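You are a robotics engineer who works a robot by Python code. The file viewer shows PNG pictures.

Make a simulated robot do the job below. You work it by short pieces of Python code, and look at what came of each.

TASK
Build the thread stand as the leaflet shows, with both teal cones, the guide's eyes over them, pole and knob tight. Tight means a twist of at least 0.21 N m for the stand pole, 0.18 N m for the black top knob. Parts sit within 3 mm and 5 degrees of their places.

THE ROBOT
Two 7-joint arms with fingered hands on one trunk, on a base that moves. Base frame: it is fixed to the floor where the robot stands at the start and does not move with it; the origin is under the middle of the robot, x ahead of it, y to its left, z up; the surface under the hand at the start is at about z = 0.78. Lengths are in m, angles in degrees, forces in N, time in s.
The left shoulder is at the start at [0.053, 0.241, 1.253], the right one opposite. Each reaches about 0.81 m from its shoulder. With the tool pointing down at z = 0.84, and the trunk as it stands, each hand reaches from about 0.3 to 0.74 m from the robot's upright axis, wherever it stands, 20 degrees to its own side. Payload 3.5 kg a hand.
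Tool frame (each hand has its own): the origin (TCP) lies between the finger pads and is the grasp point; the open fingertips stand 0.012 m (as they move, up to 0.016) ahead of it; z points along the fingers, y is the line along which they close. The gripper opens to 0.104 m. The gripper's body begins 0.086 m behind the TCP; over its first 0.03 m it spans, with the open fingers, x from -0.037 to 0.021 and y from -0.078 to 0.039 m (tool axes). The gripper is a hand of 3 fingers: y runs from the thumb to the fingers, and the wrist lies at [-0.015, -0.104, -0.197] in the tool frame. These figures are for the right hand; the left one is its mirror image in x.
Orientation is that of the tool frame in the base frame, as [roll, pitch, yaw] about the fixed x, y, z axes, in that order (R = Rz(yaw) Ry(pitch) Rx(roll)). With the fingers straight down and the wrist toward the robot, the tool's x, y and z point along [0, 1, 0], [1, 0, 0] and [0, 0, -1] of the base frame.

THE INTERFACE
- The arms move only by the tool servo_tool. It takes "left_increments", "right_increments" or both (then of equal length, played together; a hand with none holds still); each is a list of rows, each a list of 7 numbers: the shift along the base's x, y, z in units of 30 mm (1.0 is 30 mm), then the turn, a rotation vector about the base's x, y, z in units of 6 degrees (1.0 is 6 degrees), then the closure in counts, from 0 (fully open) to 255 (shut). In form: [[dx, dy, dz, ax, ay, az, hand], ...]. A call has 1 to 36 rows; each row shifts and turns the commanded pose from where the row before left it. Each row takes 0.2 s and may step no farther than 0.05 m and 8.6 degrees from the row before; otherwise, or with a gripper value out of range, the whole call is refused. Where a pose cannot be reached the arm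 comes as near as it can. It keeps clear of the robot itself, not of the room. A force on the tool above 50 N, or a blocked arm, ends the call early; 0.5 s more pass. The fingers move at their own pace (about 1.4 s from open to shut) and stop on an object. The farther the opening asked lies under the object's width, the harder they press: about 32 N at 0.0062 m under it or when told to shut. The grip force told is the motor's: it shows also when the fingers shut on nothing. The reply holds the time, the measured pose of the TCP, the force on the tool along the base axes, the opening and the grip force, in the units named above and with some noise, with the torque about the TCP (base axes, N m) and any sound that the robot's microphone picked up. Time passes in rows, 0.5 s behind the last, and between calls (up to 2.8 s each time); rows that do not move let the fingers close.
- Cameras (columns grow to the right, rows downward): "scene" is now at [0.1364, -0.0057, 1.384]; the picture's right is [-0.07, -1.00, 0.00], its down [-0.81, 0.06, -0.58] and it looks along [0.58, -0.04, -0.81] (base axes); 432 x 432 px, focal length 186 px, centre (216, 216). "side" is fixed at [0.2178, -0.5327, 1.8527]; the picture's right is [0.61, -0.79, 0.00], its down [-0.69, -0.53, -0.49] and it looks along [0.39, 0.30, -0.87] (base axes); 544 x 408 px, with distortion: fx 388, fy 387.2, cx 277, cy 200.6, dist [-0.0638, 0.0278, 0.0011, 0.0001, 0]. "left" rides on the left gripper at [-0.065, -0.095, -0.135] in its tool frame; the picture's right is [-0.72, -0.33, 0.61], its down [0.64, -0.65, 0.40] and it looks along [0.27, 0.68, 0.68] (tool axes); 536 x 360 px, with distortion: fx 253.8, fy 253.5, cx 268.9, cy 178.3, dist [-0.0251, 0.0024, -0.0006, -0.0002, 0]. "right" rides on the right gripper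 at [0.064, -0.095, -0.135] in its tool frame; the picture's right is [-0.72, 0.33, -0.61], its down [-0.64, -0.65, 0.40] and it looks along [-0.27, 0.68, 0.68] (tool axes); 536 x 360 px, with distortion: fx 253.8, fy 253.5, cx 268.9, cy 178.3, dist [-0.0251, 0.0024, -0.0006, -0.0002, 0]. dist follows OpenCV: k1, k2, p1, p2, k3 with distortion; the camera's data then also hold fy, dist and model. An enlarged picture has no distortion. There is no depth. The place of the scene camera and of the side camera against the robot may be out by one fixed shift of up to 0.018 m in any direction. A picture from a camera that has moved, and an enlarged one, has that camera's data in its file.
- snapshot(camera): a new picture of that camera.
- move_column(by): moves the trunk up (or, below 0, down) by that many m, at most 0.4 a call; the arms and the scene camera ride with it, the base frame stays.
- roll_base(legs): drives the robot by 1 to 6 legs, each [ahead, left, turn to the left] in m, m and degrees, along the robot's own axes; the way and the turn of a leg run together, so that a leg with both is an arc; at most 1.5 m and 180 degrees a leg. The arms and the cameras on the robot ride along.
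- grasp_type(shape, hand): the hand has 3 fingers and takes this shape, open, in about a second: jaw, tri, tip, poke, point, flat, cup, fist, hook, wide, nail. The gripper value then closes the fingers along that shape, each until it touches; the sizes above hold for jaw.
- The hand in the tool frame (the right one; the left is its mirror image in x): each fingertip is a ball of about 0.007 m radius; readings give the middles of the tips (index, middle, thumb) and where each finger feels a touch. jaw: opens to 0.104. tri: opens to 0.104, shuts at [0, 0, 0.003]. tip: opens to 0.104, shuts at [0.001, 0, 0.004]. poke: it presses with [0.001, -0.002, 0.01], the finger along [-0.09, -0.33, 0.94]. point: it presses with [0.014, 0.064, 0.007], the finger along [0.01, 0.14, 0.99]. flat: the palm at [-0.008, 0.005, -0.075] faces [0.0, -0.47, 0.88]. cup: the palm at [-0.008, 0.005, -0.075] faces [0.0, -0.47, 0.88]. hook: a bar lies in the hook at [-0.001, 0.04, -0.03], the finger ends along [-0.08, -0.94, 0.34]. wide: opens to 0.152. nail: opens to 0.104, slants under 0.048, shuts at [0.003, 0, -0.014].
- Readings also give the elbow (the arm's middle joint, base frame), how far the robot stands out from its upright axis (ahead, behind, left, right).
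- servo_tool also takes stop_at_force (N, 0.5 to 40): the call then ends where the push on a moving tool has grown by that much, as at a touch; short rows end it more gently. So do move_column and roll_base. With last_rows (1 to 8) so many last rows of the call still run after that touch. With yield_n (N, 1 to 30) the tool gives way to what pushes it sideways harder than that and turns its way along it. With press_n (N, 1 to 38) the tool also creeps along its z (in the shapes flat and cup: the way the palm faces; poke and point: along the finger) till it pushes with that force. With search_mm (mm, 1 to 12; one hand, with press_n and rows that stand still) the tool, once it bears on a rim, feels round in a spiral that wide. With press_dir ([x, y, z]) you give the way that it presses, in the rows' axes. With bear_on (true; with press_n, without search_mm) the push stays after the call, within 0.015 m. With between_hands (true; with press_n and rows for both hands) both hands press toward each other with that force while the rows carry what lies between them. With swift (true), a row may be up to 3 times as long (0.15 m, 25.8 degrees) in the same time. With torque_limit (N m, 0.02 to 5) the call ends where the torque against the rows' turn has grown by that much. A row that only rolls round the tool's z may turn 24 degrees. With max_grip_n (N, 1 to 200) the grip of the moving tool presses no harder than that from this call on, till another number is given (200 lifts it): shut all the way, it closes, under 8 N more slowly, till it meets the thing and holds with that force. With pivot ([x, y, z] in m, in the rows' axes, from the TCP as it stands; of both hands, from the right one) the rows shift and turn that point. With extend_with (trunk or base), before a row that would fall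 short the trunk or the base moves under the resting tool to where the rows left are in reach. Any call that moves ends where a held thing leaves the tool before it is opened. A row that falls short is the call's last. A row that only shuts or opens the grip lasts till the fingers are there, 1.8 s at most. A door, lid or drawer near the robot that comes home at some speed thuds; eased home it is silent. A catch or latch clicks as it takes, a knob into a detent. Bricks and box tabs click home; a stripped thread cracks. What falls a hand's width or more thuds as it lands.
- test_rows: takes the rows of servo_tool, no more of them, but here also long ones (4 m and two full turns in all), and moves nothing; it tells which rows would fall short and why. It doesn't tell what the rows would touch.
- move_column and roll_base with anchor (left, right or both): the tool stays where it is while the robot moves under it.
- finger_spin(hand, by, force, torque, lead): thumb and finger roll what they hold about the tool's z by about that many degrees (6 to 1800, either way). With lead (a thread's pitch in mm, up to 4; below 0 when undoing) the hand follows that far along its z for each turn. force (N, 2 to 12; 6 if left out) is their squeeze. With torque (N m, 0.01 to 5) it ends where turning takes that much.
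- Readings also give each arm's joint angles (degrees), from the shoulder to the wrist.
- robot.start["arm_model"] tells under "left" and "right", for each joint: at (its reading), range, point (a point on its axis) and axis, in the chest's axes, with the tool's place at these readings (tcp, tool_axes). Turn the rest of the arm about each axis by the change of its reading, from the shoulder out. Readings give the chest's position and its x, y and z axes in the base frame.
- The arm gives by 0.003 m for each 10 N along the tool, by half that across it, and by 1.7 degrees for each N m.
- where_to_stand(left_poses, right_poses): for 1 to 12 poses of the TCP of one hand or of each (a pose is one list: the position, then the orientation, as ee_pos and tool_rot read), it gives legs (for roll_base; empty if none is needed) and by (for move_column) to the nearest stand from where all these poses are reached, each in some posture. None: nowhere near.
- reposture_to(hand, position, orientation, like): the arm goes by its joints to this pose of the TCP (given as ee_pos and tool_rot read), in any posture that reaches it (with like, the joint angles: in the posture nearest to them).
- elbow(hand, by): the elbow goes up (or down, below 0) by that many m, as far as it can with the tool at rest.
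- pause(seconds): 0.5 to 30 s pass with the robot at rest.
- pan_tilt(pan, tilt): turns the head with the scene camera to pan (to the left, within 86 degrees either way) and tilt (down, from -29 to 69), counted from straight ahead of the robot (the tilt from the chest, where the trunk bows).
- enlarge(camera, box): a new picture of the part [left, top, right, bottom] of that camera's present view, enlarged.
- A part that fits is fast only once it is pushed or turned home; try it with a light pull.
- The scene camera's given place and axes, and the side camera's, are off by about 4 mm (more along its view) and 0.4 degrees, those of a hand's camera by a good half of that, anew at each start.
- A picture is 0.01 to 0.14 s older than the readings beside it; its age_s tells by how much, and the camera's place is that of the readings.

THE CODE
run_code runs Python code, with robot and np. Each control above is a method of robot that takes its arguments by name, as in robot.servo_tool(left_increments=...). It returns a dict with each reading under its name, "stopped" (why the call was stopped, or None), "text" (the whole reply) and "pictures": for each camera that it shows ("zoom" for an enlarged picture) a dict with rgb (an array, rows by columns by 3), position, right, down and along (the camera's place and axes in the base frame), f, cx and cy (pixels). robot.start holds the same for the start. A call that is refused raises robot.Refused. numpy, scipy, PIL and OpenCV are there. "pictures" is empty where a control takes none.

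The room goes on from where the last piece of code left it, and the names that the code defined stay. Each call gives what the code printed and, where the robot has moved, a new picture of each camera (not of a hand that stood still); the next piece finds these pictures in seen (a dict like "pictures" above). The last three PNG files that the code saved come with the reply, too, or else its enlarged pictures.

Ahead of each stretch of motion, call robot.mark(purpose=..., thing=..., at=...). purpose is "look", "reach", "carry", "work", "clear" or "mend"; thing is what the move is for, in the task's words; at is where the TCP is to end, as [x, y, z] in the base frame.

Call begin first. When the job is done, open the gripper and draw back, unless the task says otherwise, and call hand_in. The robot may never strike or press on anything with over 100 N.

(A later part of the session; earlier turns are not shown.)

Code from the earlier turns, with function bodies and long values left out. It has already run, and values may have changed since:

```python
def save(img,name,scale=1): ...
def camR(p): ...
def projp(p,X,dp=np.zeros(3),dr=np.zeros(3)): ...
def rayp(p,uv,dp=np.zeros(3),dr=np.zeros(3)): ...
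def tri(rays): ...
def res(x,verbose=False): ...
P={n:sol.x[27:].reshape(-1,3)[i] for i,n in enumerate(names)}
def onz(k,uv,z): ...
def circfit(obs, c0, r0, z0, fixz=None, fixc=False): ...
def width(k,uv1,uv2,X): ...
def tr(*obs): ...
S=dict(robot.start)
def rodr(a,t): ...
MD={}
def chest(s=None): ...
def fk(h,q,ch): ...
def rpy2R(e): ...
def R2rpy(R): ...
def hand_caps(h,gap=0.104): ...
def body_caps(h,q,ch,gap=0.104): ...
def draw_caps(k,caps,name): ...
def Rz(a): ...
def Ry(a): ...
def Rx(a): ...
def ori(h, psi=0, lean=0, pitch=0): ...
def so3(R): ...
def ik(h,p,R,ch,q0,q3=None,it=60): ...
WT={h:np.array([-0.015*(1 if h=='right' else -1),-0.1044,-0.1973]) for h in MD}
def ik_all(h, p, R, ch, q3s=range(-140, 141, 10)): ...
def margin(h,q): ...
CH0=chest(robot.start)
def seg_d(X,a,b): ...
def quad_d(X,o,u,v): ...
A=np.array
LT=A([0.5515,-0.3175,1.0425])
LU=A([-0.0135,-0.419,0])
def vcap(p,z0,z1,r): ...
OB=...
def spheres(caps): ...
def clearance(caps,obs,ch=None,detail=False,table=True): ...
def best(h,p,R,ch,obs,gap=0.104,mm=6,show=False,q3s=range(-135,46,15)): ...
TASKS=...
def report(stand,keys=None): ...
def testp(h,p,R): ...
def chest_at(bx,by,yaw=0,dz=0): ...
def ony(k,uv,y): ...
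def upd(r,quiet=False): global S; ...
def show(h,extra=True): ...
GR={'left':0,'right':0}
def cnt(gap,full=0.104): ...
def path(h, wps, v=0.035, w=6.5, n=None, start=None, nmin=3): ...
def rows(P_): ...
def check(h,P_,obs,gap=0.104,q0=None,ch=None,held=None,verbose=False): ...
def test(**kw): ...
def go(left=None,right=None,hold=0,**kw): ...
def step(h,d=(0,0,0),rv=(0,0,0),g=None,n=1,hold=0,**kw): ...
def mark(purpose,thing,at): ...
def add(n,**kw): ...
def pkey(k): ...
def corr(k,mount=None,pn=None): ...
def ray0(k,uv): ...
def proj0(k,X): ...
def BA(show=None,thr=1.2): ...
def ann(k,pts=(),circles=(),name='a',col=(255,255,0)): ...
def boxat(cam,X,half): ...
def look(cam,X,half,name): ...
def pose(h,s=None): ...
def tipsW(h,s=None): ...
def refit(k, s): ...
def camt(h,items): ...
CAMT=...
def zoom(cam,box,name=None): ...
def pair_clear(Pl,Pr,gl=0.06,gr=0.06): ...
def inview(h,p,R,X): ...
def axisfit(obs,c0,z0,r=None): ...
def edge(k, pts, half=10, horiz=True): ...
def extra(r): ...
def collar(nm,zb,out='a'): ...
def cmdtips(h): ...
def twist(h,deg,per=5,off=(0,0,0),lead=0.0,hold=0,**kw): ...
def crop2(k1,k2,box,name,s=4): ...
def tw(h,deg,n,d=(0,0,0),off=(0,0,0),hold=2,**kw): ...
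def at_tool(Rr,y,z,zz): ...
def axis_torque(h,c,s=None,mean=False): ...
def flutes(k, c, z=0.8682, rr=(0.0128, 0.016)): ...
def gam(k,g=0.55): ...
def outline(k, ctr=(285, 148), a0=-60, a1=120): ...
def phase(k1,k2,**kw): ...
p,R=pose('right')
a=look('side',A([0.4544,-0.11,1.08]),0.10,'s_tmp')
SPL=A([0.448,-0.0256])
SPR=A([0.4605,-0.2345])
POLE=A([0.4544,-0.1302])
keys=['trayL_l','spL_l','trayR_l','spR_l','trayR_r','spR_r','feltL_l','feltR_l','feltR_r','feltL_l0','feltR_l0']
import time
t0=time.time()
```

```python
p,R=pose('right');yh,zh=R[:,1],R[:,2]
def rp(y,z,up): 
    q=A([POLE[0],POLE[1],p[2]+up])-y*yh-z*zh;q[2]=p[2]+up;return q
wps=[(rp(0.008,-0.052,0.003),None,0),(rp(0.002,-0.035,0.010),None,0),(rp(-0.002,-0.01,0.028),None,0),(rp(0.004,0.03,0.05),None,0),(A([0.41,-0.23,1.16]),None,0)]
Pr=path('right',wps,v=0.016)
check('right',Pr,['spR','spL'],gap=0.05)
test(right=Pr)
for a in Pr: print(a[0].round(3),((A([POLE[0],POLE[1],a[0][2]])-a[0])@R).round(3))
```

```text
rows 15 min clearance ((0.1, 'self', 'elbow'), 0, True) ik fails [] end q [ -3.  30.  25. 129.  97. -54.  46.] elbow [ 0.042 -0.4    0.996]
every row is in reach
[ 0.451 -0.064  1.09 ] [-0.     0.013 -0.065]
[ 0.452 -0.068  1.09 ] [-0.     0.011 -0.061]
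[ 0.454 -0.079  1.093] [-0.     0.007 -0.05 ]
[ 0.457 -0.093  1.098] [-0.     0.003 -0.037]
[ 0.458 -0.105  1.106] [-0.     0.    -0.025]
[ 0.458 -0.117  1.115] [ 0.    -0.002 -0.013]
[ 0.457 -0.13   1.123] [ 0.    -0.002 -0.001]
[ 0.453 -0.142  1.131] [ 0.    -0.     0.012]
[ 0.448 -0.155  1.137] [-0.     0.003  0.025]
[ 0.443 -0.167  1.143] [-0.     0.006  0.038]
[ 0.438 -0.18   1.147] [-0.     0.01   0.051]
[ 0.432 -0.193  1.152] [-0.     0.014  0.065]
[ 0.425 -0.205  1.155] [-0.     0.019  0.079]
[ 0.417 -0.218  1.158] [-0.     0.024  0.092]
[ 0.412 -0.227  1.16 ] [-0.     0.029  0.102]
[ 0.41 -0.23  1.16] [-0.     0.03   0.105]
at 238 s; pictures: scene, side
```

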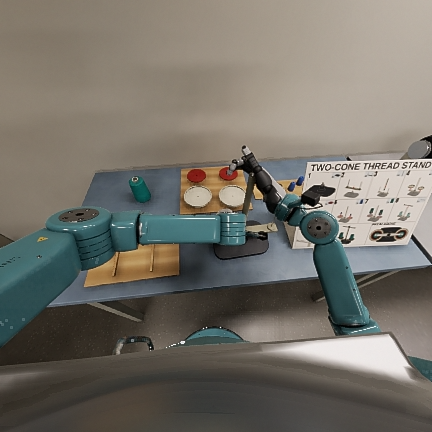

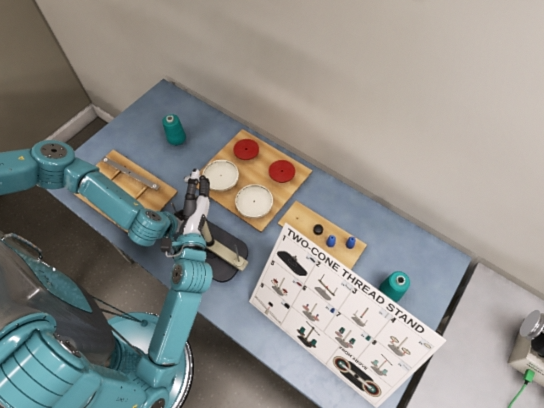

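```python
mark('clear','stand pole',Pr[-1][0])
r=go(right=Pr)
show('left')
a=look('scene',A([0.4544,-0.15,0.98]),0.18,'h_tmp');save(a,'b',2)
a=look('side',A([0.4544,-0.13,0.95]),0.16,'s_tmp');save(a,'c',2)
```

```text
right p [0.4093, -0.232, 1.1557] rot [168.1, -89.4, 93.5] F [-0.9, 0.0, -0.3] T [0.0, 0.01, 0.03] gap 0.0398 grip 0.0
   q [-3.4, 29.7, 25.0, 129.0, 95.9, -54.2, 47.3] elbow [0.0407, -0.4015, 0.9943] tips [[0.009, 0.0332, -0.0158], [-0.0104, 0.0371, -0.0099], [0.0487, 0.0483, -0.0417]] chest [0.0335, 0.0002, 1.2544] t 241.8
  * left_touch : [[-0.0063, 0.0152, 0.004], [0.0104, 0.0148, 0.0033], [0.0002, -0.0153, 0.0029]]
  * right joints allow a turn about the tool's z of : [170.0, -200.0]
left p [0.4505, -0.0769, 0.8423] rot [-179.9, 0.0, 93.3] F [-0.1, -1.0, 1.0] T [0.01, -0.05, -0.05] gap 0.0216 grip 31.9
   q [65.3, -1.6, -97.1, 82.2, 23.6, -83.4, 96.6] elbow [0.3122, 0.2033, 1.0995] tips [[-0.0061, 0.0181, 0.0043], [0.0097, 0.018, 0.003], [0.0003, -0.0203, 0.003]] chest [0.0335, 0.0002, 1.2544] t 241.8
at 242 s; pictures: scene, right, side, b.png, c.png
```

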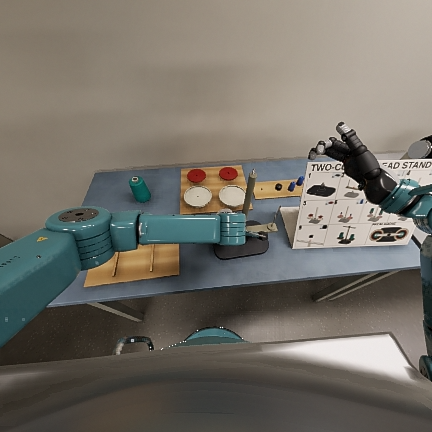

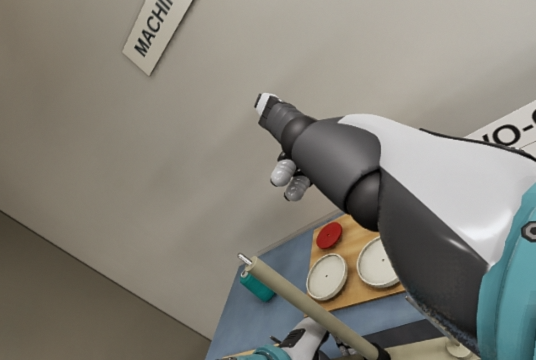

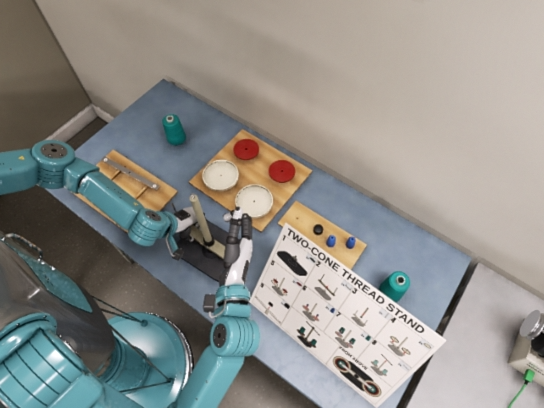

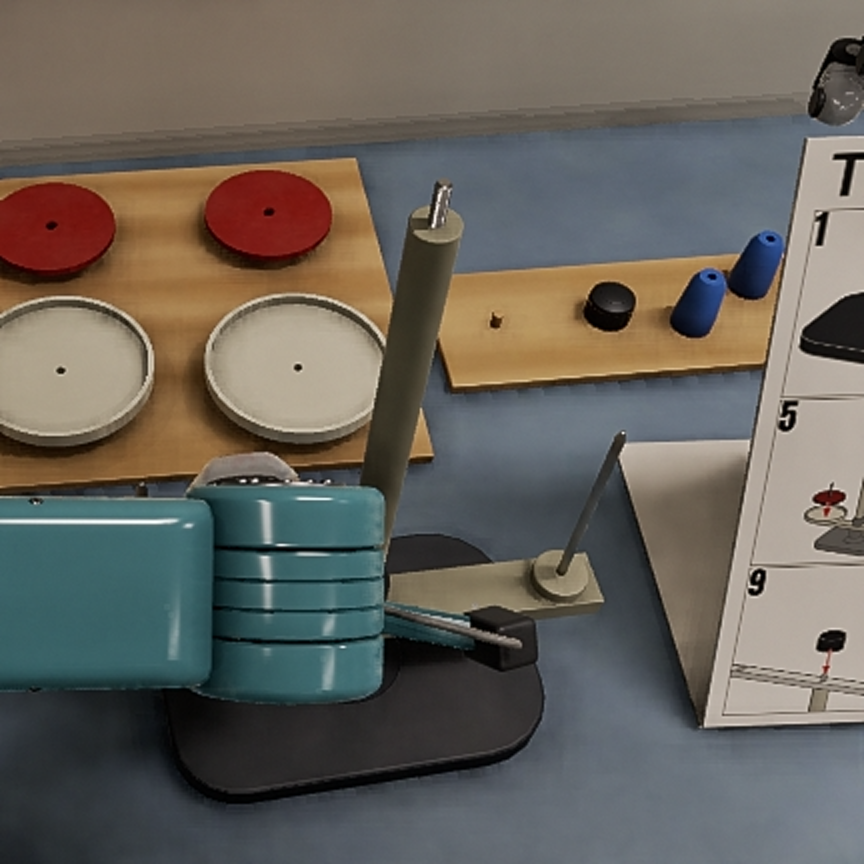

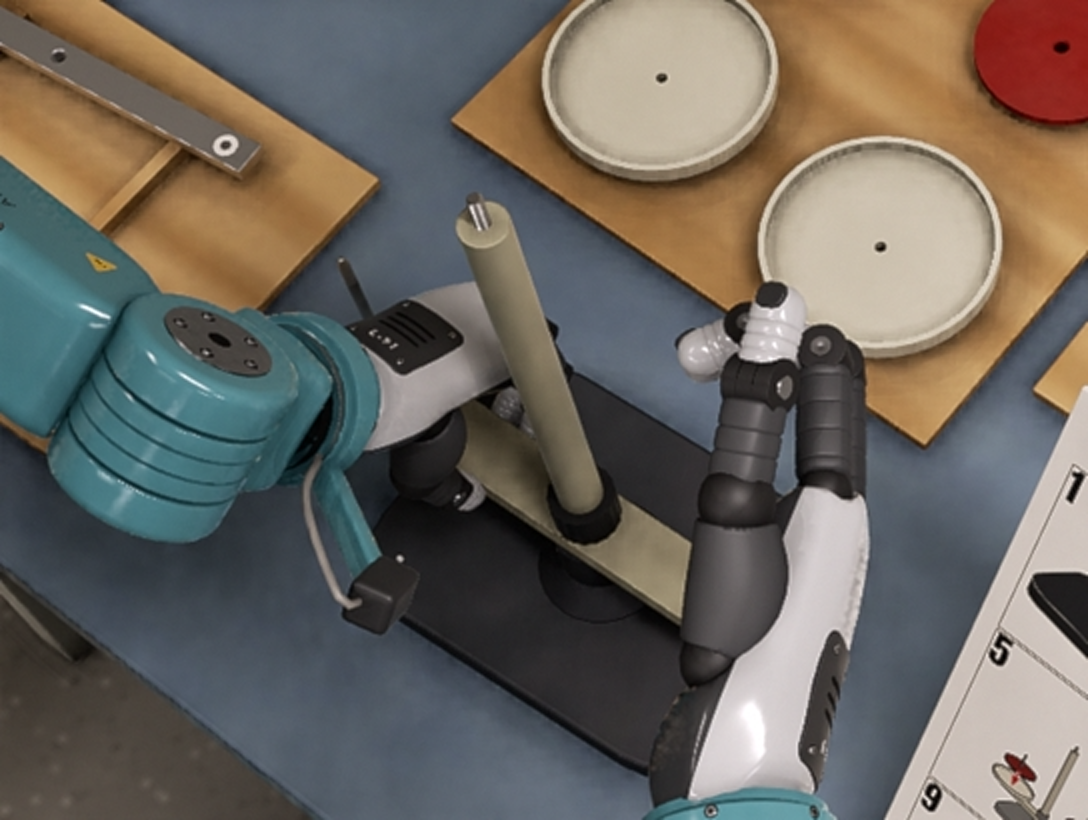

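```python
p,R=pose('left');print(p)
GR['left']=cnt(0.046)
Rt=ori('left',-10,22)
wps=[(p+[0,0,0.10],None,None),(p+[0.0,0.004,0.15],None,None),(A([0.47,-0.025,1.015]),ori('left',0,8),cnt(0.06)),(A([0.575,0.03,0.995]),Rt,0)]
Pl=path('left',wps,v=0.03)
q=check('left',Pl,['pole','pstud','spL','spR','coneL'],gap=0.05,verbose=True)
test(left=Pl)
# the anchored drive: arm postures along the way
for f in np.linspace(0,1,6):
    ch=chest_at(0.0056+f*(0.04-0.0056),-0.001-0.184*f,-30*f,0)
    q,ok=ik('left',Pl[-1][0],Pl[-1][1],ch,q)
    print(round(f,1),ok,q.round(0),clearance(body_caps('left',q,ch,0.15),['pole','pstud','spL','spR','coneL'],ch,True)[:2])
```

```text
[ 0.4508 -0.077   0.8431]
0 [ 0.451 -0.077  0.853] True (0.015, 'spL', 'backM') [ 66.  -1. -96.  84.  24. -85.  96.] [0.314 0.205 1.103]
1 [ 0.451 -0.077  0.876] True (0.016, 'spL', 'backM') [ 68.  -1. -95.  87.  26. -87.  96.] [0.32  0.208 1.113]
2 [ 0.451 -0.077  0.905] True (0.022, 'pole', 'backI') [ 71.  -0. -93.  90.  29. -91.  95.] [0.327 0.21  1.125]
3 [ 0.451 -0.077  0.935] True (0.022, 'pole', 'backI') [ 73.  -0. -90.  93.  31. -94.  94.] [0.333 0.212 1.139]
4 [ 0.451 -0.076  0.967] True (0.023, 'pole', 'backI') [ 76.   0. -87.  95.  34. -98.  93.] [0.338 0.213 1.153]
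5 [ 0.451 -0.073  0.994] True (0.027, 'pole', 'backI') [  78.    1.  -85.   97.   36. -100.   92.] [0.343 0.216 1.166]
6 [ 0.458 -0.05   1.009] True (0.041, 'spL', 'th2') [ 78.   8. -82. 104.  37. -97.  91.] [0.344 0.255 1.168]
7 [ 0.472 -0.022  1.015] True (0.037, 'spL', 'th2') [ 77.  16. -80. 109.  38. -91.  88.] [0.338 0.297 1.166]
8 [ 0.49  -0.005  1.015] True (0.041, 'spL', 'th2') [ 76.  22. -78. 108.  40. -83.  84.] [0.33  0.326 1.163]
9 [0.514 0.011 1.012] True (0.056, 'spL', 'th2') [ 75.  26. -76. 105.  43. -74.  77.] [0.322 0.347 1.161]
10 [0.544 0.023 1.006] True (0.078, 'spL', 'th2') [ 74.  28. -74.  98.  47. -65.  69.] [0.317 0.358 1.159]
11 [0.567 0.029 0.998] True (0.097, 'spL', 'th2') [ 73.  28. -73.  92.  52. -59.  62.] [0.316 0.357 1.156]
12 [0.575 0.03  0.995] True (0.103, 'spL', 'th2') [ 73.  27. -73.  89.  53. -57.  60.] [0.316 0.355 1.155]
rows 13 min clearance ((0.015, 'spL', 'backM'), 0, True) ik fails [] end q [ 73.  27. -73.  89.  53. -57.  60.] elbow [0.316 0.355 1.155]
every row is in reach
0.0 True [ 73.  28. -73.  89.  53. -57.  60.] [(0.075, 'spL', 'th2'), (0.144, 'pole', 'cam')]
0.2 True [ 70.  43. -71. 101.  54. -56.  62.] [(0.075, 'spL', 'th2'), (0.144, 'pole', 'cam')]
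0.4 True [ 66.  60. -69. 110.  56. -52.  64.] [(0.075, 'spL', 'th2'), (0.144, 'pole', 'cam')]
0.6 True [ 61.  77. -67. 117.  59. -45.  64.] [(0.075, 'spL', 'th2'), (0.144, 'pole', 'cam')]
0.8 True [ 55.  95. -69. 122.  62. -33.  63.] [(0.075, 'spL', 'th2'), (0.144, 'pole', 'cam')]
1.0 True [ 48. 112. -74. 124.  69. -16.  59.] [(0.075, 'spL', 'th2'), (0.144, 'pole', 'cam')]
at 242 s; pictures: scene, side
```

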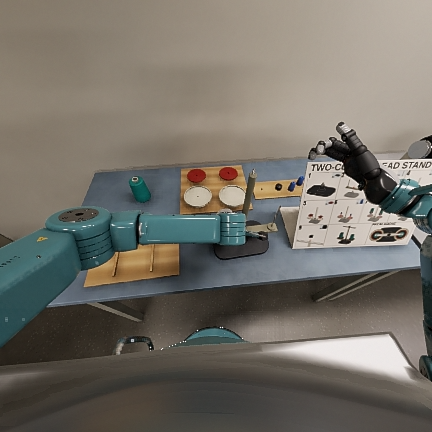

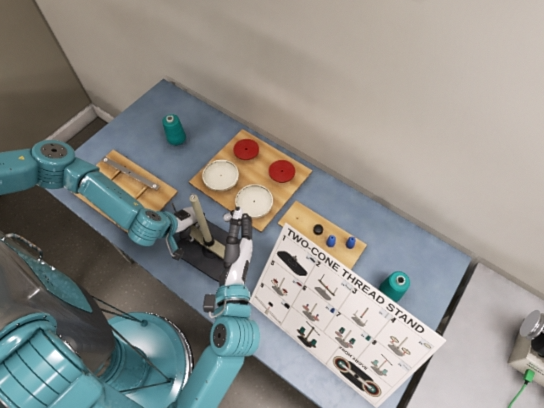

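```python
def sim(h,segs,q,ch,start,obs,gap,verbose=False):
    cur=start
    for name,wps,held in segs:
        P_=path(h,wps,start=cur);w=[];mq=99;q6=-999;jump=0
        for i,(p,R,g) in enumerate(P_[1:]):
            q1,ok=ik(h,p,R,ch,q);jump=max(jump,np.abs(q1-q).max());q=q1
            caps=body_caps(h,q,ch,gap)
            ob=[o for o in obs if not(name.startswith('put') and o==name[4:7])]
            cl=clearance(caps,ob,ch,table=False);w.append((cl,i,ok));mq=min(mq,margin(h,q));q6=max(q6,q[5])
            if verbose: print('   ',i,p.round(3),ok,cl,q.round(0))
        print(name,'n',len(P_)-1,'clear',min(w)[:2],'fails',sum(not x[2] for x in w),'margin',round(mq),'maxq6',round(q6),'jump',round(jump),'q',q.round(0),'elb',fk(h,q,ch)[2][3].round(2))
        cur=(P_[-1][0],P_[-1][1])
    return q,cur
def seqF(st,psiL=-15,psiR=20,psiT=-15,psiF=10,lean=24):
    q=A([73,27,-73,89,53,-57,60.]);p0=A([0.575,0.03,0.995]);R_=ori('left',psiT,lean)
    for f in np.linspace(0,1,12):
        ch=chest_at(0.0056+f*(st[0]-0.0056),-0.001+(st[1]+0.001)*f,st[2]*f,st[3]*f);q,ok=ik('left',p0,R_,ch,q)
    O=lambda s:ori('left',s,lean)
    def at(xy,z): return A([xy[0],xy[1],z])
    tL,tR,fL,fR=P['trayL'],P['trayR'],P['feltL'],P['feltR']
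    segs=[('trayL',[(at(tL,0.88),O(psiT),0),(at(tL,0.806),None,0)],None),
     ('carry',[(at(tL,0.9),None,0),(at((0.55,0),0.99),None,0),(at(SPL,0.985),O(psiL),0)],None),
     ('put spL',[(at(SPL,0.861),None,0)],None),
     ('put spL up',[(at(SPL,0.99),None,0)],None),
     ('trayR',[(at((0.56,-0.03),0.99),None,0),(at(tR,0.9),O(psiT),0),(at(tR,0.806),None,0)],None),
     ('carry',[(at(tR,0.9),None,0),(at((0.6,-0.11),1.1),None,0),(at((0.53,-0.15),1.15),O(0),0),(at((0.47,-0.22),1.12),O(psiR),0),(at(SPR,0.985),O(psiR),0)],None),
     ('put spR',[(at(SPR,0.861),None,0)],None),
     ('put spR up',[(at(SPR,0.99),None,0)],None),
     ('feltL',[(at((0.47,-0.22),1.13),O(psiR),0),(at((0.56,-0.12),1.13),None,0),(at(fL,0.88),O(psiF),0),(at(fL,0.80),None,0)],None),
     ('carry',[(at(fL,0.88),None,0),(at((0.56,0),0.99),None,0),(at(SPL,0.985),O(psiL),0)],None),
     ('put spL',[(at(SPL,0.865),None,0)],None),
     ('put spL up',[(at(SPL,0.99),None,0)],None),
     ('feltR',[(at((0.56,-0.03),0.99),None,0),(at(fR,0.88),O(psiF),0),(at(fR,0.80),None,0)],None),
     ('carry',[(at(fR,0.88),None,0),(at((0.62,-0.11),1.1),None,0),(at((0.53,-0.15),1.15),O(psiF),0),(at((0.47,-0.22),1.12),O(psiR),0),(at(SPR,0.985),O(psiR),0)],None),
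     ('put spR',[(at(SPR,0.865),None,0)],None)]
    print(st,q.round(0));sim('left',segs,q,ch,(p0,R_),['pole','pstud','spL','spR','coneL'],0.125)
seqF((0.04,-0.185,-30,0))
seqF((0.085,-0.18,-20,0))
```

```text
(0.04, -0.185, -30, 0) [ 52. 111. -77. 120.  96. -16.  28.]
trayL n 9 clear ((0.089, 'spL', 'th2'), 0) fails 0 margin 26 maxq6 -9 jump 14 q [ 33.  76. -69.  78. 138. -10. -26.] elb [0.39 0.22 1.17]
carry n 12 clear ((0.029, 'spL', 'th2'), 8) fails 2 margin 0 maxq6 -9 jump 14 q [  74.  120. -105.  144.   35.  -26.   79.] elb [0.23 0.3  1.29]
put spL n 6 clear ((0.082, 'pole', 'idx2'), 2) fails 2 margin 0 maxq6 -24 jump 20 q [  93.  102. -147.  132.  -20.  -25.  123.] elb [0.31 0.28 1.23]
put spL up n 6 clear ((0.082, 'pole', 'idx2'), 0) fails 3 margin 0 maxq6 -22 jump 13 q [ 61. 120. -95. 144.  25. -22.  93.] elb [0.25 0.29 1.32]
trayR n 13 clear ((0.017, 'spL', 'th2'), 2) fails 1 margin 0 maxq6 -19 jump 10 q [ 34.  61. -59.  87.  45. -23.  61.] elb [0.41 0.17 1.11]
carry n 21 clear ((0.026, 'pstud', 'th2'), 11) fails 7 margin 0 maxq6 -24 jump 22 q [  82.   42. -102.  143.   31. -109.  155.] elb [0.5  0.04 1.19]
put spR n 6 clear ((0.008, 'pole', 'fore'), 3) fails 0 margin 2 maxq6 -97 jump 5 q [  69.   39. -114.  127.   12.  -97.  160.] elb [0.48 0.03 1.13]
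put spR up n 6 clear ((0.008, 'pole', 'fore'), 1) fails 0 margin 1 maxq6 -98 jump 5 q [  82.   42. -101.  143.   31. -109.  155.] elb [0.5  0.04 1.19]
feltL n 23 clear ((0.009, 'wall', 'idx2'), 19) fails 8 margin 0 maxq6 -10 jump 14 q [ 57.  57. -88.  45. 106. -11.  26.] elb [0.45 0.13 1.14]
carry n 16 clear ((0.009, 'wall', 'idx2'), 0) fails 3 margin 0 maxq6 -10 jump 15 q [  73.  120. -104.  144.   34.  -25.   80.] elb [0.24 0.3  1.29]
put spL n 6 clear ((0.082, 'pole', 'idx2'), 2) fails 3 margin 0 maxq6 -24 jump 14 q [  95.  104. -147.  132.  -17.  -25.  119.] elb [0.3  0.29 1.23]
put spL up n 6 clear ((0.082, 'pole', 'idx2'), 0) fails 3 margin 0 maxq6 -22 jump 13 q [ 62. 120. -95. 144.  26. -22.  91.] elb [0.25 0.29 1.32]
feltR n 16 clear ((0.011, 'wall', 'idx2'), 12) fails 1 margin 0 maxq6 -19 jump 10 q [ 50.  40. -58.  48.  44. -27.  66.] elb [0.45 0.06 1.09]
carry n 23 clear ((0.011, 'wall', 'idx2'), 0) fails 7 margin 0 maxq6 -29 jump 24 q [  82.   42. -102.  143.   31. -109.  155.] elb [0.5  0.04 1.19]
put spR n 6 clear ((0.008, 'pole', 'fore'), 3) fails 0 margin 2 maxq6 -98 jump 5 q [  70.   39. -113.  128.   12.  -98.  160.] elb [0.48 0.04 1.13]
(0.085, -0.18, -20, 0) [ 54. 100. -71. 125.  76. -25.  46.]
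trayL n 9 clear ((0.089, 'spL', 'th2'), 0) fails 0 margin 21 maxq6 -12 jump 7 q [ 45.  68. -77.  83.  91. -12.  16.] elb [0.39 0.25 1.15]
carry n 12 clear ((0.029, 'spL', 'th2'), 8) fails 3 margin 0 maxq6 -13 jump 12 q [ 58. 107. -89. 144.  23. -32.  93.] elb [0.27 0.33 1.29]
put spL n 6 clear ((0.082, 'pole', 'idx2'), 3) fails 3 margin 0 maxq6 -33 jump 11 q [  56.   87. -111.  135.  -20.  -34.  124.] elb [0.34 0.3  1.22]
put spL up n 6 clear ((0.082, 'pole', 'idx2'), 0) fails 4 margin 0 maxq6 -33 jump 13 q [ 61. 108. -91. 144.  27. -33.  90.] elb [0.26 0.33 1.29]
trayR n 13 clear ((0.017, 'spL', 'th2'), 2) fails 2 margin 0 maxq6 -25 jump 9 q [ 50.  53. -79.  89.  35. -25.  73.] elb [0.43 0.19 1.11]
carry n 21 clear ((0.025, 'pstud', 'th2'), 11) fails 3 margin 0 maxq6 -26 jump 15 q [  87.   24. -106.  139.   35. -110.  161.] elb [0.51 0.03 1.2 ]
put spR n 6 clear ((-0.002, 'pole', 'fore'), 3) fails 0 margin 6 maxq6 -99 jump 5 q [  75.   21. -120.  124.   17.  -99.  165.] elb [0.49 0.02 1.14]
put spR up n 6 clear ((-0.001, 'pole', 'fore'), 0) fails 0 margin 5 maxq6 -100 jump 5 q [  87.   24. -105.  139.   36. -110.  160.] elb [0.51 0.03 1.2 ]
feltL n 23 clear ((0.009, 'wall', 'idx2'), 19) fails 3 margin 0 maxq6 -10 jump 10 q [  66.   49. -101.   54.   69.  -10.   66.] elb [0.46 0.16 1.14]
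carry n 16 clear ((0.009, 'wall', 'idx2'), 0) fails 5 margin 0 maxq6 -12 jump 11 q [ 68. 107. -98. 144.  27. -34.  87.] elb [0.26 0.33 1.28]
put spL n 6 clear ((0.082, 'pole', 'idx2'), 3) fails 3 margin 0 maxq6 -33 jump 12 q [  68.   87. -123.  136.  -19.  -34.  124.] elb [0.34 0.3  1.22]
put spL up n 6 clear ((0.082, 'pole', 'idx2'), 0) fails 4 margin 0 maxq6 -33 jump 13 q [  72.  108. -100.  144.   31.  -34.   84.] elb [0.25 0.33 1.27]
feltR n 16 clear ((0.011, 'wall', 'idx2'), 12) fails 2 margin 0 maxq6 -25 jump 9 q [ 63.  33. -88.  51.  41. -25.  88.] elb [0.48 0.08 1.11]
carry n 23 clear ((0.011, 'wall', 'idx2'), 0) fails 2 margin 0 maxq6 -27 jump 13 q [  87.   24. -106.  139.   35. -110.  161.] elb [0.51 0.03 1.2 ]
put spR n 6 clear ((-0.002, 'pole', 'fore'), 3) fails 0 margin 6 maxq6 -99 jump 5 q [  75.   22. -120.  124.   17.  -99.  165.] elb [0.49 0.02 1.14]
at 242 s; pictures: none, as the robot has not moved
```

```python
import os
print(os.cpu_count(), len(os.sched_getaffinity(0)))
t0=time.time()
for i in range(20): ik_all('right',A([0.46,-0.23,0.9]),ori('right',0,0),chest(),range(-135,46,15))
print((time.time()-t0)/20)
t0=time.time()
for i in range(20): clearance(body_caps('right',A(S['right_joint angles']),chest(),0.1),['pole','spL'],chest())
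print((time.time()-t0)/20)
```

```text
2 2
0.019905757904052735
0.002478933334350586
at 242 s; pictures: none, as the robot has not moved
```

```python
def rodv(a,t):
    K=A([[0,-a[2],a[1]],[a[2],0,-a[0]],[-a[1],a[0],0]]);t=A(t)[...,None,None]
    return np.eye(3)+np.sin(t)*K+(1-np.cos(t))*(K@K)
def onev(a,u,v):
    u=u-(u@a)[...,None]*a;v=v-(v@a)[...,None]*a;return np.arctan2(np.cross(u,v)@a,(u*v).sum(-1))
def twov(a1,a2,u,v,s):
    c=a1@a2;al=(c*(u@a2)-v@a1)/(c*c-1);be=(c*(v@a1)-u@a2)/(c*c-1);cr=np.cross(a1,a2)
    g2=((u*u).sum(-1)-al*al-be*be-2*al*be*c)/(cr@cr);ok=g2>=0
    z=al[...,None]*a1+be[...,None]*a2+s*np.sqrt(np.maximum(g2,0))[...,None]*cr
    return onev(a1,z,v),onev(a2,u,z),ok
def obsd(X,obs):
    D=np.minimum(quad_d(X,LT,LU,A([0.4009,-0.3128,0.785])-LT),quad_d(X,LT,LU,A([0.5905,-0.3191,0.783])-LT))-0.003
    D=np.minimum(D,quad_d(X,A([0.277,0.5,0.785]),A([0.59,0.016,0]),A([0.033,-1.27,0])))
    for o in obs: a,b,rr=OB[o];D=np.minimum(D,seg_d(X,a,b)-rr)
    return D
wrapv=lambda a:(a+180)%360-180
def armv(h,p,R,CP,CR,obs,q3s=np.arange(-135,61,15),mm=8):
    # best arm clearance for each stand (-1 where out of reach)
    m=MD[h];Sh=m['pt'][1];Ww=A(p)+R@WT[h];W=np.einsum('nji,nj->ni',CR,Ww-CP);d=np.linalg.norm(W-Sh,axis=1)
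    q4s=np.linspace(2,144,143);i0=np.argmax(m['d4']);q4=np.interp(-d,-m['d4'][i0:],q4s[i0:])
    out=np.full(len(CP),-1.0);idx=np.where((q4>24)&(q4<144-mm)&(d<m['d4'][i0]))[0]
    if not len(idx): return out
    N=len(idx);M=len(q3s);ii=np.repeat(idx,M);q3=np.tile(q3s,N)
    R4=rodv(m['ax'][3],np.radians(q4[ii]-m['at'][3]));R3=rodv(m['ax'][2],np.radians(q3-m['at'][2]))
    v4=R4@(m['pt'][5]-m['pt'][3])+m['pt'][3]-Sh;u=np.einsum('nij,nj->ni',R3,v4);rg=m['rng']
    for s in (1,-1):
        t1,t2,ok=twov(m['ax'][0],m['ax'][1],u,W[ii]-Sh,s);q1=wrapv(np.degrees(t1)+m['at'][0]);q2=wrapv(np.degrees(t2)+m['at'][1])
        k=np.where(ok&(q1>rg[0,0]+mm)&(q1<rg[0,1]-mm)&(q2>rg[1,0]+mm)&(q2<115))[0]
        if not len(k): continue
        R123=rodv(m['ax'][0],t1[k])@rodv(m['ax'][1],t2[k])@R3[k];Ra=R123@R4[k];cR=CR[ii[k]];cp=CP[ii[k]]
        Rw=np.swapaxes(cR@Ra,1,2)@(R@m['T'].T);good=np.zeros(len(k),bool)
        for s2 in (1,-1):
            t5,t6,ok2=twov(m['ax'][4],m['ax'][5],np.tile(m['ax'][6],(len(k),1)),Rw@m['ax'][6],s2)
            Rr=np.swapaxes(rodv(m['ax'][4],t5)@rodv(m['ax'][5],t6),1,2)@Rw;x=np.cross(m['ax'][6],[0,1,0.]);t7=onev(m['ax'][6],np.tile(x,(len(k),1)),Rr@x)
            q5,q6,q7=[wrapv(np.degrees(t)+m['at'][j]) for t,j in((t5,4),(t6,5),(t7,6))]
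            good|=ok2&(np.abs(q5)<164-mm)&(q6<-8)&(q6>-115+mm)&(np.abs(q7)<172-mm)
        if not good.any(): continue
        R123,cR,cp,kk=R123[good],cR[good],cp[good],k[good]
        e3=Sh+R123@(m['pt'][3]-Sh);e4=Sh+np.einsum('nij,nj->ni',R123,R4[kk]@(m['pt'][4]-m['pt'][3])+m['pt'][3]-Sh);w=W[ii[kk]]
        Xc=np.stack([Sh+(e3-Sh)*t for t in(0.4,0.55,0.7,0.85,1)]+[(e3+e4)/2,e4]+[e4+(w-e4)*t for t in np.linspace(0.125,1,8)],1)
        r=A([0.055]*5+[0.052]*2+[0.046]*8)
        Xw=np.einsum('nij,nkj->nki',cR,Xc)+cp[:,None]
        D=obsd(Xw.reshape(-1,3),obs).reshape(len(kk),-1)-r
        dd=np.abs(Xc[:,4:]-[0,0,-0.12])-[0.07,0.10,0.16];Ds=np.linalg.norm(np.maximum(dd,0),axis=2)-0.05-r[4:]+0.02
        np.maximum.at(out,ii[kk],np.minimum(D.min(1),Ds.min(1)))
    return out
def handcl(h,p,R,obs,gap):
    return clearance([(n,R@a+p,R@b+p,r) for n,a,b,r in hand_caps(h,gap)],obs,None,table=False)
ST=A([(x,y,w,z) for x in (-0.04,0.0056,0.05,0.09,0.13) for y in np.arange(-0.40,0.11,0.05) for w in (-30,-15,0,15,30,45) for z in (-0.1,0,0.1,0.2)])
CHS=[chest_at(*s) for s in ST];CP=A([c[0] for c in CHS]);CR=A([c[1] for c in CHS])
t0=time.time();o=armv('right',A([0.46,-0.23,0.9]),ori('right',0,0),CP,CR,['pole']);print(len(ST),time.time()-t0,(o>0).sum())
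```

```text
1320 0.21462655067443848 885
at 242 s; pictures: none, as the robot has not moved
```

```python
ALL=['pole','pstud','spL','spR','coneL','coneR']
RES={}
def task(name,h,xy,zs,psis,lean,obs,gap):
    rows_=[];ps=[]
    for psi in psis:
        R=ori(h,psi,lean);hc=min(handcl(h,A([xy[0],xy[1],z]),R,obs,gap)[0] for z in zs)
        if hc<0.008: continue
        c=np.minimum.reduce([armv(h,A([xy[0],xy[1],z]),R,CP,CR,obs) for z in zs])
        rows_.append(np.minimum(c,hc+0.015));ps.append(psi)
    RES[name]=(A(rows_) if ps else np.full((1,len(ST)),-1.),ps or [0])
t0=time.time()
for h,rng in (('left',range(-90,61,15)),('right',range(-60,91,15))):
    for it,gap,z in (('trayL',0.135,0.806),('trayR',0.135,0.806),('feltL',0.104,0.80),('feltR',0.104,0.80)):
        task(it+'_'+h[0],h,P[it],[z],rng,22,ALL,gap)
    task('spL_'+h[0],h,SPL,[0.861,0.98],rng,22,['pole','pstud','spR'],0.125)
    task('spR_'+h[0],h,SPR,[0.861,0.98],rng,22,['pole','pstud','spL'],0.125)
    print(time.time()-t0)
```

```text
7.763725996017456
13.993407726287842
at 242 s; pictures: none, as the robot has not moved
```

```python
t0=time.time()
h='right'
for it,gap,z in (('plug1',0.045,0.813),('plug2',0.045,0.813),('knob',0.05,0.797)):
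    task(it+'_r',h,P[it],[z],range(-105,136,15),0,ALL,gap)
task('coneR_r',h,(0.6646,-0.61),[0.865],range(-105,136,15),0,['pole'],0.08)
task('coneL_l','left',P['coneL'],[0.865],range(-90,61,15),0,['pole'],0.08)
print(time.time()-t0)
for h,rng in (('left',range(-90,61,15)),('right',range(-60,106,15))):
    if h=='right':
        task('pspL_'+h[0],h,SPL,[0.893,1.005],rng,0,['pole','pstud','spR'],0.04)
        task('pspR_'+h[0],h,SPR,[0.893,1.005],rng,0,['pole','pstud','spL'],0.04)
        task('cspR_'+h[0],h,SPR,[0.945,1.06],rng,0,['pole','pstud','spL'],0.075)
    else:
        task('cspL_'+h[0],h,SPL,[0.945,1.06],rng,0,['pole','pstud','spR'],0.075)
print(time.time()-t0)
B={k:v[0].max(0) for k,v in RES.items()}
for k in B: print(k,(B[k]>0.025).sum(),B[k].max().round(3),ST[B[k].argmax()])
```

```text
3.9392426013946533
15.777915000915527
trayL_l 536 0.11 [ -0.04  -0.3  -30.    -0.1 ]
trayR_l 426 0.14 [  0.05  -0.15 -30.    -0.1 ]
feltL_l 217 0.057 [ -0.04  -0.3  -30.    -0.1 ]
feltR_l 158 0.059 [  0.0056  -0.2    -30.      -0.1   ]
spL_l 1104 0.114 [ -0.04  -0.4  -30.     0.1 ]
spR_l 635 0.046 [ -0.04  -0.4  -30.     0.1 ]
trayL_r 338 0.131 [ 0.13 -0.1  45.    0.1 ]
trayR_r 345 0.09 [ 0.13  0.05 45.    0.1 ]
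feltL_r 135 0.06 [-0.04  0.1  45.   -0.1 ]
feltR_r 236 0.062 [ 0.05 -0.2  45.    0.  ]
spL_r 681 0.047 [-0.04 -0.4  30.   -0.1 ]
spR_r 954 0.033 [-0.04 -0.4   0.   -0.1 ]
plug1_r 226 0.082 [ 0.13  0.1  45.    0.  ]
plug2_r 228 0.088 [ 0.13 -0.25 45.    0.1 ]
knob_r 231 0.09 [ 0.13  0.1  45.    0.1 ]
coneR_r 356 0.076 [ 0.05 -0.4  45.    0.1 ]
coneL_l 436 0.155 [ -0.04  -0.   -30.    -0.1 ]
cspL_l 1039 0.088 [ -0.04  -0.4  -30.     0.1 ]
pspL_r 701 0.077 [-0.04 -0.35 45.    0.1 ]
pspR_r 1018 0.072 [-0.04 -0.4   0.   -0.1 ]
cspR_r 1054 0.082 [-0.04 -0.4   0.   -0.1 ]
at 242 s; pictures: none, as the robot has not moved
```

```python
def top(keys,n=8,mask=None,cap=0.06):
    sc=np.minimum.reduce([np.minimum(B[k],cap) for k in keys])+0.1*np.mean([np.minimum(B[k],cap) for k in keys],0)
    if mask is not None: sc=np.where(mask,sc,-9)
    print(keys)
    for i in np.argsort(-sc)[:n]:
        if sc[i]<0: break
        print('  ',ST[i].round(3),' '.join(f"{k}:{B[k][i]*1000:.0f}@{RES[k][1][RES[k][0][:,i].argmax()]}" for k in keys))
top(['trayL_l','trayR_l','feltL_l','feltR_l','spL_l','spR_l'])
top(['trayL_l','trayR_r','feltL_l','feltR_r','spL_l','spR_r'])
top(['trayL_r','trayR_r','feltL_r','feltR_r','spL_r','spR_r'])
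top(['plug1_r','plug2_r','knob_r','coneR_r','pspL_r','pspR_r','cspR_r'])
top(['plug1_r','plug2_r','knob_r','coneR_r','pspL_r','pspR_r','cspR_r','coneL_l','cspL_l'])
top(['plug1_r','plug2_r','knob_r','coneR_r'])
top(['plug1_r','plug2_r','knob_r','coneR_r','feltR_r','trayR_r','spR_r','pspL_r'])
```

```text
['trayL_l', 'trayR_l', 'feltL_l', 'feltR_l', 'spL_l', 'spR_l']
   [ -0.04  -0.15 -30.    -0.1 ] trayL_l:110@-15 trayR_l:114@-45 feltL_l:57@60 feltR_l:47@45 spL_l:61@-45 spR_l:44@15
   [  0.09  -0.2  -15.     0.  ] trayL_l:110@-15 trayR_l:130@-60 feltL_l:57@60 feltR_l:48@45 spL_l:44@-60 spR_l:46@30
   [  0.13  -0.15 -30.     0.1 ] trayL_l:110@-15 trayR_l:140@-75 feltL_l:57@60 feltR_l:48@45 spL_l:44@-60 spR_l:46@30
   [  0.13  -0.2  -30.     0.1 ] trayL_l:110@-15 trayR_l:134@-75 feltL_l:57@60 feltR_l:58@60 spL_l:61@-45 spR_l:41@30
   [ -0.04  -0.1  -30.    -0.1 ] trayL_l:110@-15 trayR_l:114@-45 feltL_l:57@60 feltR_l:40@30 spL_l:61@-45 spR_l:46@15
   [  0.006  -0.2   -15.     -0.1  ] trayL_l:110@-15 trayR_l:110@-45 feltL_l:57@60 feltR_l:40@30 spL_l:79@-30 spR_l:46@15
   [  0.09  -0.25 -30.     0.1 ] trayL_l:110@-15 trayR_l:114@-45 feltL_l:57@60 feltR_l:40@30 spL_l:97@-15 spR_l:43@45
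   [  0.006  -0.    -30.     -0.1  ] trayL_l:110@-15 trayR_l:130@-60 feltL_l:57@60 feltR_l:40@30 spL_l:44@-60 spR_l:46@15
['trayL_l', 'trayR_r', 'feltL_l', 'feltR_r', 'spL_l', 'spR_r']
   [  0.13  -0.   -15.    -0.1 ] trayL_l:110@-15 trayR_r:28@-15 feltL_l:57@60 feltR_r:42@-30 spL_l:33@-90 spR_r:27@30
   [  0.13   0.05 -15.    -0.1 ] trayL_l:110@-15 trayR_r:25@-15 feltL_l:57@60 feltR_r:41@-30 spL_l:34@-75 spR_r:32@15
   [ 0.09 -0.    0.   -0.1 ] trayL_l:110@-15 trayR_r:23@-15 feltL_l:46@45 feltR_r:50@-45 spL_l:79@-30 spR_r:27@30
   [  0.13   0.1  -15.    -0.1 ] trayL_l:110@-15 trayR_r:23@-15 feltL_l:57@60 feltR_r:38@-30 spL_l:44@-60 spR_r:33@0
   [ 0.13  0.1   0.   -0.1 ] trayL_l:110@-15 trayR_r:22@-15 feltL_l:33@15 feltR_r:49@-45 spL_l:73@-30 spR_r:32@15
   [  0.13  -0.05 -15.    -0.1 ] trayL_l:110@-15 trayR_r:28@-15 feltL_l:57@60 feltR_r:20@-30 spL_l:33@-90 spR_r:27@30
   [ 0.13  0.05  0.   -0.1 ] trayL_l:110@-15 trayR_r:18@-15 feltL_l:46@45 feltR_r:50@-45 spL_l:73@-30 spR_r:27@30
   [ 0.13 -0.3  15.   -0.1 ] trayL_l:110@-15 trayR_r:14@45 feltL_l:57@60 feltR_r:9@0 spL_l:79@-30 spR_r:9@-45
['trayL_r', 'trayR_r', 'feltL_r', 'feltR_r', 'spL_r', 'spR_r']
   [ 0.09 -0.05 45.    0.1 ] trayL_r:107@45 trayR_r:70@75 feltL_r:40@-30 feltR_r:62@-60 spL_r:42@-45 spR_r:27@30
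   [ 0.13 -0.   30.    0.1 ] trayL_r:102@45 trayR_r:45@60 feltL_r:36@-30 feltR_r:62@-60 spL_r:27@-60 spR_r:27@30
   [ 0.05 -0.   15.   -0.1 ] trayL_r:50@15 trayR_r:18@-15 feltL_r:24@0 feltR_r:50@-45 spL_r:31@-60 spR_r:27@30
['plug1_r', 'plug2_r', 'knob_r', 'coneR_r', 'pspL_r', 'pspR_r', 'cspR_r']
   [ 0.09 -0.35 45.    0.1 ] plug1_r:65@105 plug2_r:69@90 knob_r:50@90 coneR_r:75@-105 pspL_r:56@0 pspR_r:72@15 cspR_r:71@0
   [ 0.05 -0.4  45.   -0.1 ] plug1_r:53@135 plug2_r:59@-90 knob_r:48@105 coneR_r:60@120 pspL_r:43@0 pspR_r:66@0 cspR_r:71@0
   [ 0.05 -0.35 45.    0.  ] plug1_r:58@-105 plug2_r:67@-105 knob_r:43@105 coneR_r:67@-105 pspL_r:51@-30 pspR_r:55@-15 cspR_r:55@-15
   [ 0.09 -0.4  45.    0.  ] plug1_r:76@120 plug2_r:81@-90 knob_r:64@105 coneR_r:66@105 pspL_r:43@15 pspR_r:72@15 cspR_r:71@0
   [ 0.09 -0.4  45.    0.1 ] plug1_r:61@105 plug2_r:69@90 knob_r:42@90 coneR_r:66@105 pspL_r:42@15 pspR_r:72@15 cspR_r:82@15
   [ 0.05 -0.4  45.    0.  ] plug1_r:53@105 plug2_r:60@-90 knob_r:41@90 coneR_r:68@-105 pspL_r:52@0 pspR_r:72@15 cspR_r:82@15
   [ 0.13 -0.35 45.    0.1 ] plug1_r:76@120 plug2_r:85@-90 knob_r:74@105 coneR_r:66@105 pspL_r:37@15 pspR_r:72@15 cspR_r:71@0
   [ 0.09 -0.3  45.    0.1 ] plug1_r:62@-105 plug2_r:71@-90 knob_r:50@90 coneR_r:76@-105 pspL_r:56@-30 pspR_r:35@90 cspR_r:43@105
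['plug1_r', 'plug2_r', 'knob_r', 'coneR_r', 'pspL_r', 'pspR_r', 'cspR_r', 'coneL_l', 'cspL_l']
   [ 0.13 -0.25 15.    0.  ] plug1_r:49@-105 plug2_r:55@-90 knob_r:32@90 coneR_r:66@-105 pspL_r:36@15 pspR_r:55@-15 cspR_r:50@-15 coneL_l:151@60 cspL_l:61@-45
   [ 0.09 -0.1  15.    0.  ] plug1_r:31@-105 plug2_r:30@-90 knob_r:38@-105 coneR_r:47@-105 pspL_r:60@-15 pspR_r:35@90 cspR_r:45@90 coneL_l:141@45 cspL_l:88@0
   [ 0.09 -0.05 15.    0.  ] plug1_r:29@-105 plug2_r:26@-90 knob_r:37@-105 coneR_r:42@-105 pspL_r:50@-15 pspR_r:35@90 cspR_r:45@90 coneL_l:141@45 cspL_l:82@-15
   [ 0.09 -0.15 15.    0.  ] plug1_r:30@-105 plug2_r:32@-90 knob_r:23@-90 coneR_r:51@-105 pspL_r:54@15 pspR_r:35@90 cspR_r:45@90 coneL_l:141@45 cspL_l:88@0
   [ 0.13 -0.05 15.    0.1 ] plug1_r:25@-90 plug2_r:23@-75 knob_r:31@-75 coneR_r:41@-90 pspL_r:55@15 pspR_r:49@75 cspR_r:45@90 coneL_l:131@15 cspL_l:82@-15
   [ 0.13 -0.2  15.    0.  ] plug1_r:53@-105 plug2_r:57@-105 knob_r:33@-90 coneR_r:61@-105 pspL_r:33@15 pspR_r:19@105 cspR_r:43@105 coneL_l:151@60 cspL_l:50@-60
   [ 0.09 -0.15 15.   -0.1 ] plug1_r:34@-105 plug2_r:32@-105 knob_r:24@-90 coneR_r:31@-105 pspL_r:42@-15 pspR_r:19@105 cspR_r:43@105 coneL_l:151@60 cspL_l:84@0
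   [ 0.09 -0.1  15.   -0.1 ] plug1_r:30@-105 plug2_r:28@-105 knob_r:23@-105 coneR_r:27@-105 pspL_r:55@15 pspR_r:19@105 cspR_r:43@105 coneL_l:151@60 cspL_l:82@-15
['plug1_r', 'plug2_r', 'knob_r', 'coneR_r']
   [ 0.13  0.05 45.    0.  ] plug1_r:81@-105 plug2_r:76@-90 knob_r:76@-105 coneR_r:64@-105
   [ 0.13 -0.15 30.    0.  ] plug1_r:67@135 plug2_r:72@-105 knob_r:63@120 coneR_r:68@-105
   [ 0.13 -0.15 45.    0.1 ] plug1_r:72@105 plug2_r:85@-90 knob_r:79@105 coneR_r:76@-105
   [ 0.13 -0.15 45.    0.  ] plug1_r:76@120 plug2_r:76@-90 knob_r:81@120 coneR_r:76@-105
   [ 0.13 -0.2  45.    0.  ] plug1_r:76@120 plug2_r:83@-90 knob_r:84@120 coneR_r:76@-105
   [ 0.13 -0.2  45.    0.1 ] plug1_r:76@120 plug2_r:87@-90 knob_r:66@105 coneR_r:76@-105
   [ 0.13 -0.2  30.    0.  ] plug1_r:70@120 plug2_r:75@-90 knob_r:67@120 coneR_r:76@-105
   [ 0.13 -0.35 45.   -0.1 ] plug1_r:72@105 plug2_r:69@90 knob_r:72@105 coneR_r:65@120
['plug1_r', 'plug2_r', 'knob_r', 'coneR_r', 'feltR_r', 'trayR_r', 'spR_r', 'pspL_r']
   [ 0.13 -0.4  45.    0.  ] plug1_r:76@120 plug2_r:70@-75 knob_r:84@120 coneR_r:66@105 feltR_r:36@-15 trayR_r:56@60 spR_r:32@-30 pspL_r:30@30
   [ 0.09 -0.05 45.    0.1 ] plug1_r:68@-105 plug2_r:64@-90 knob_r:83@-105 coneR_r:52@-90 feltR_r:62@-60 trayR_r:70@75 spR_r:27@30 pspL_r:53@-60
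   [ 0.13 -0.   30.    0.1 ] plug1_r:61@-105 plug2_r:55@-90 knob_r:75@-105 coneR_r:47@-90 feltR_r:62@-60 trayR_r:45@60 spR_r:27@30 pspL_r:53@-60
   [ 0.09 -0.   45.    0.1 ] plug1_r:68@-105 plug2_r:53@-90 knob_r:88@-105 coneR_r:26@-75 feltR_r:62@-60 trayR_r:72@75 spR_r:32@15 pspL_r:53@-60
   [ 0.05 -0.1  45.    0.1 ] plug1_r:48@-105 plug2_r:39@-75 knob_r:54@-90 coneR_r:48@-90 feltR_r:42@-30 trayR_r:33@60 spR_r:27@30 pspL_r:75@-15
   [ 0.09 -0.05 30.    0.1 ] plug1_r:35@-90 plug2_r:32@-75 knob_r:48@-90 coneR_r:43@-90 feltR_r:42@-30 trayR_r:29@-15 spR_r:27@30 pspL_r:69@0
   [ 0.13 -0.35 45.    0.  ] plug1_r:76@120 plug2_r:70@-75 knob_r:84@120 coneR_r:66@105 feltR_r:44@-45 trayR_r:66@75 spR_r:25@-45 pspL_r:36@15
   [ 0.09 -0.35 45.    0.  ] plug1_r:76@120 plug2_r:82@-90 knob_r:67@105 coneR_r:66@105 feltR_r:35@-15 trayR_r:51@60 spR_r:25@-45 pspL_r:45@-15
at 242 s; pictures: none, as the robot has not moved
```

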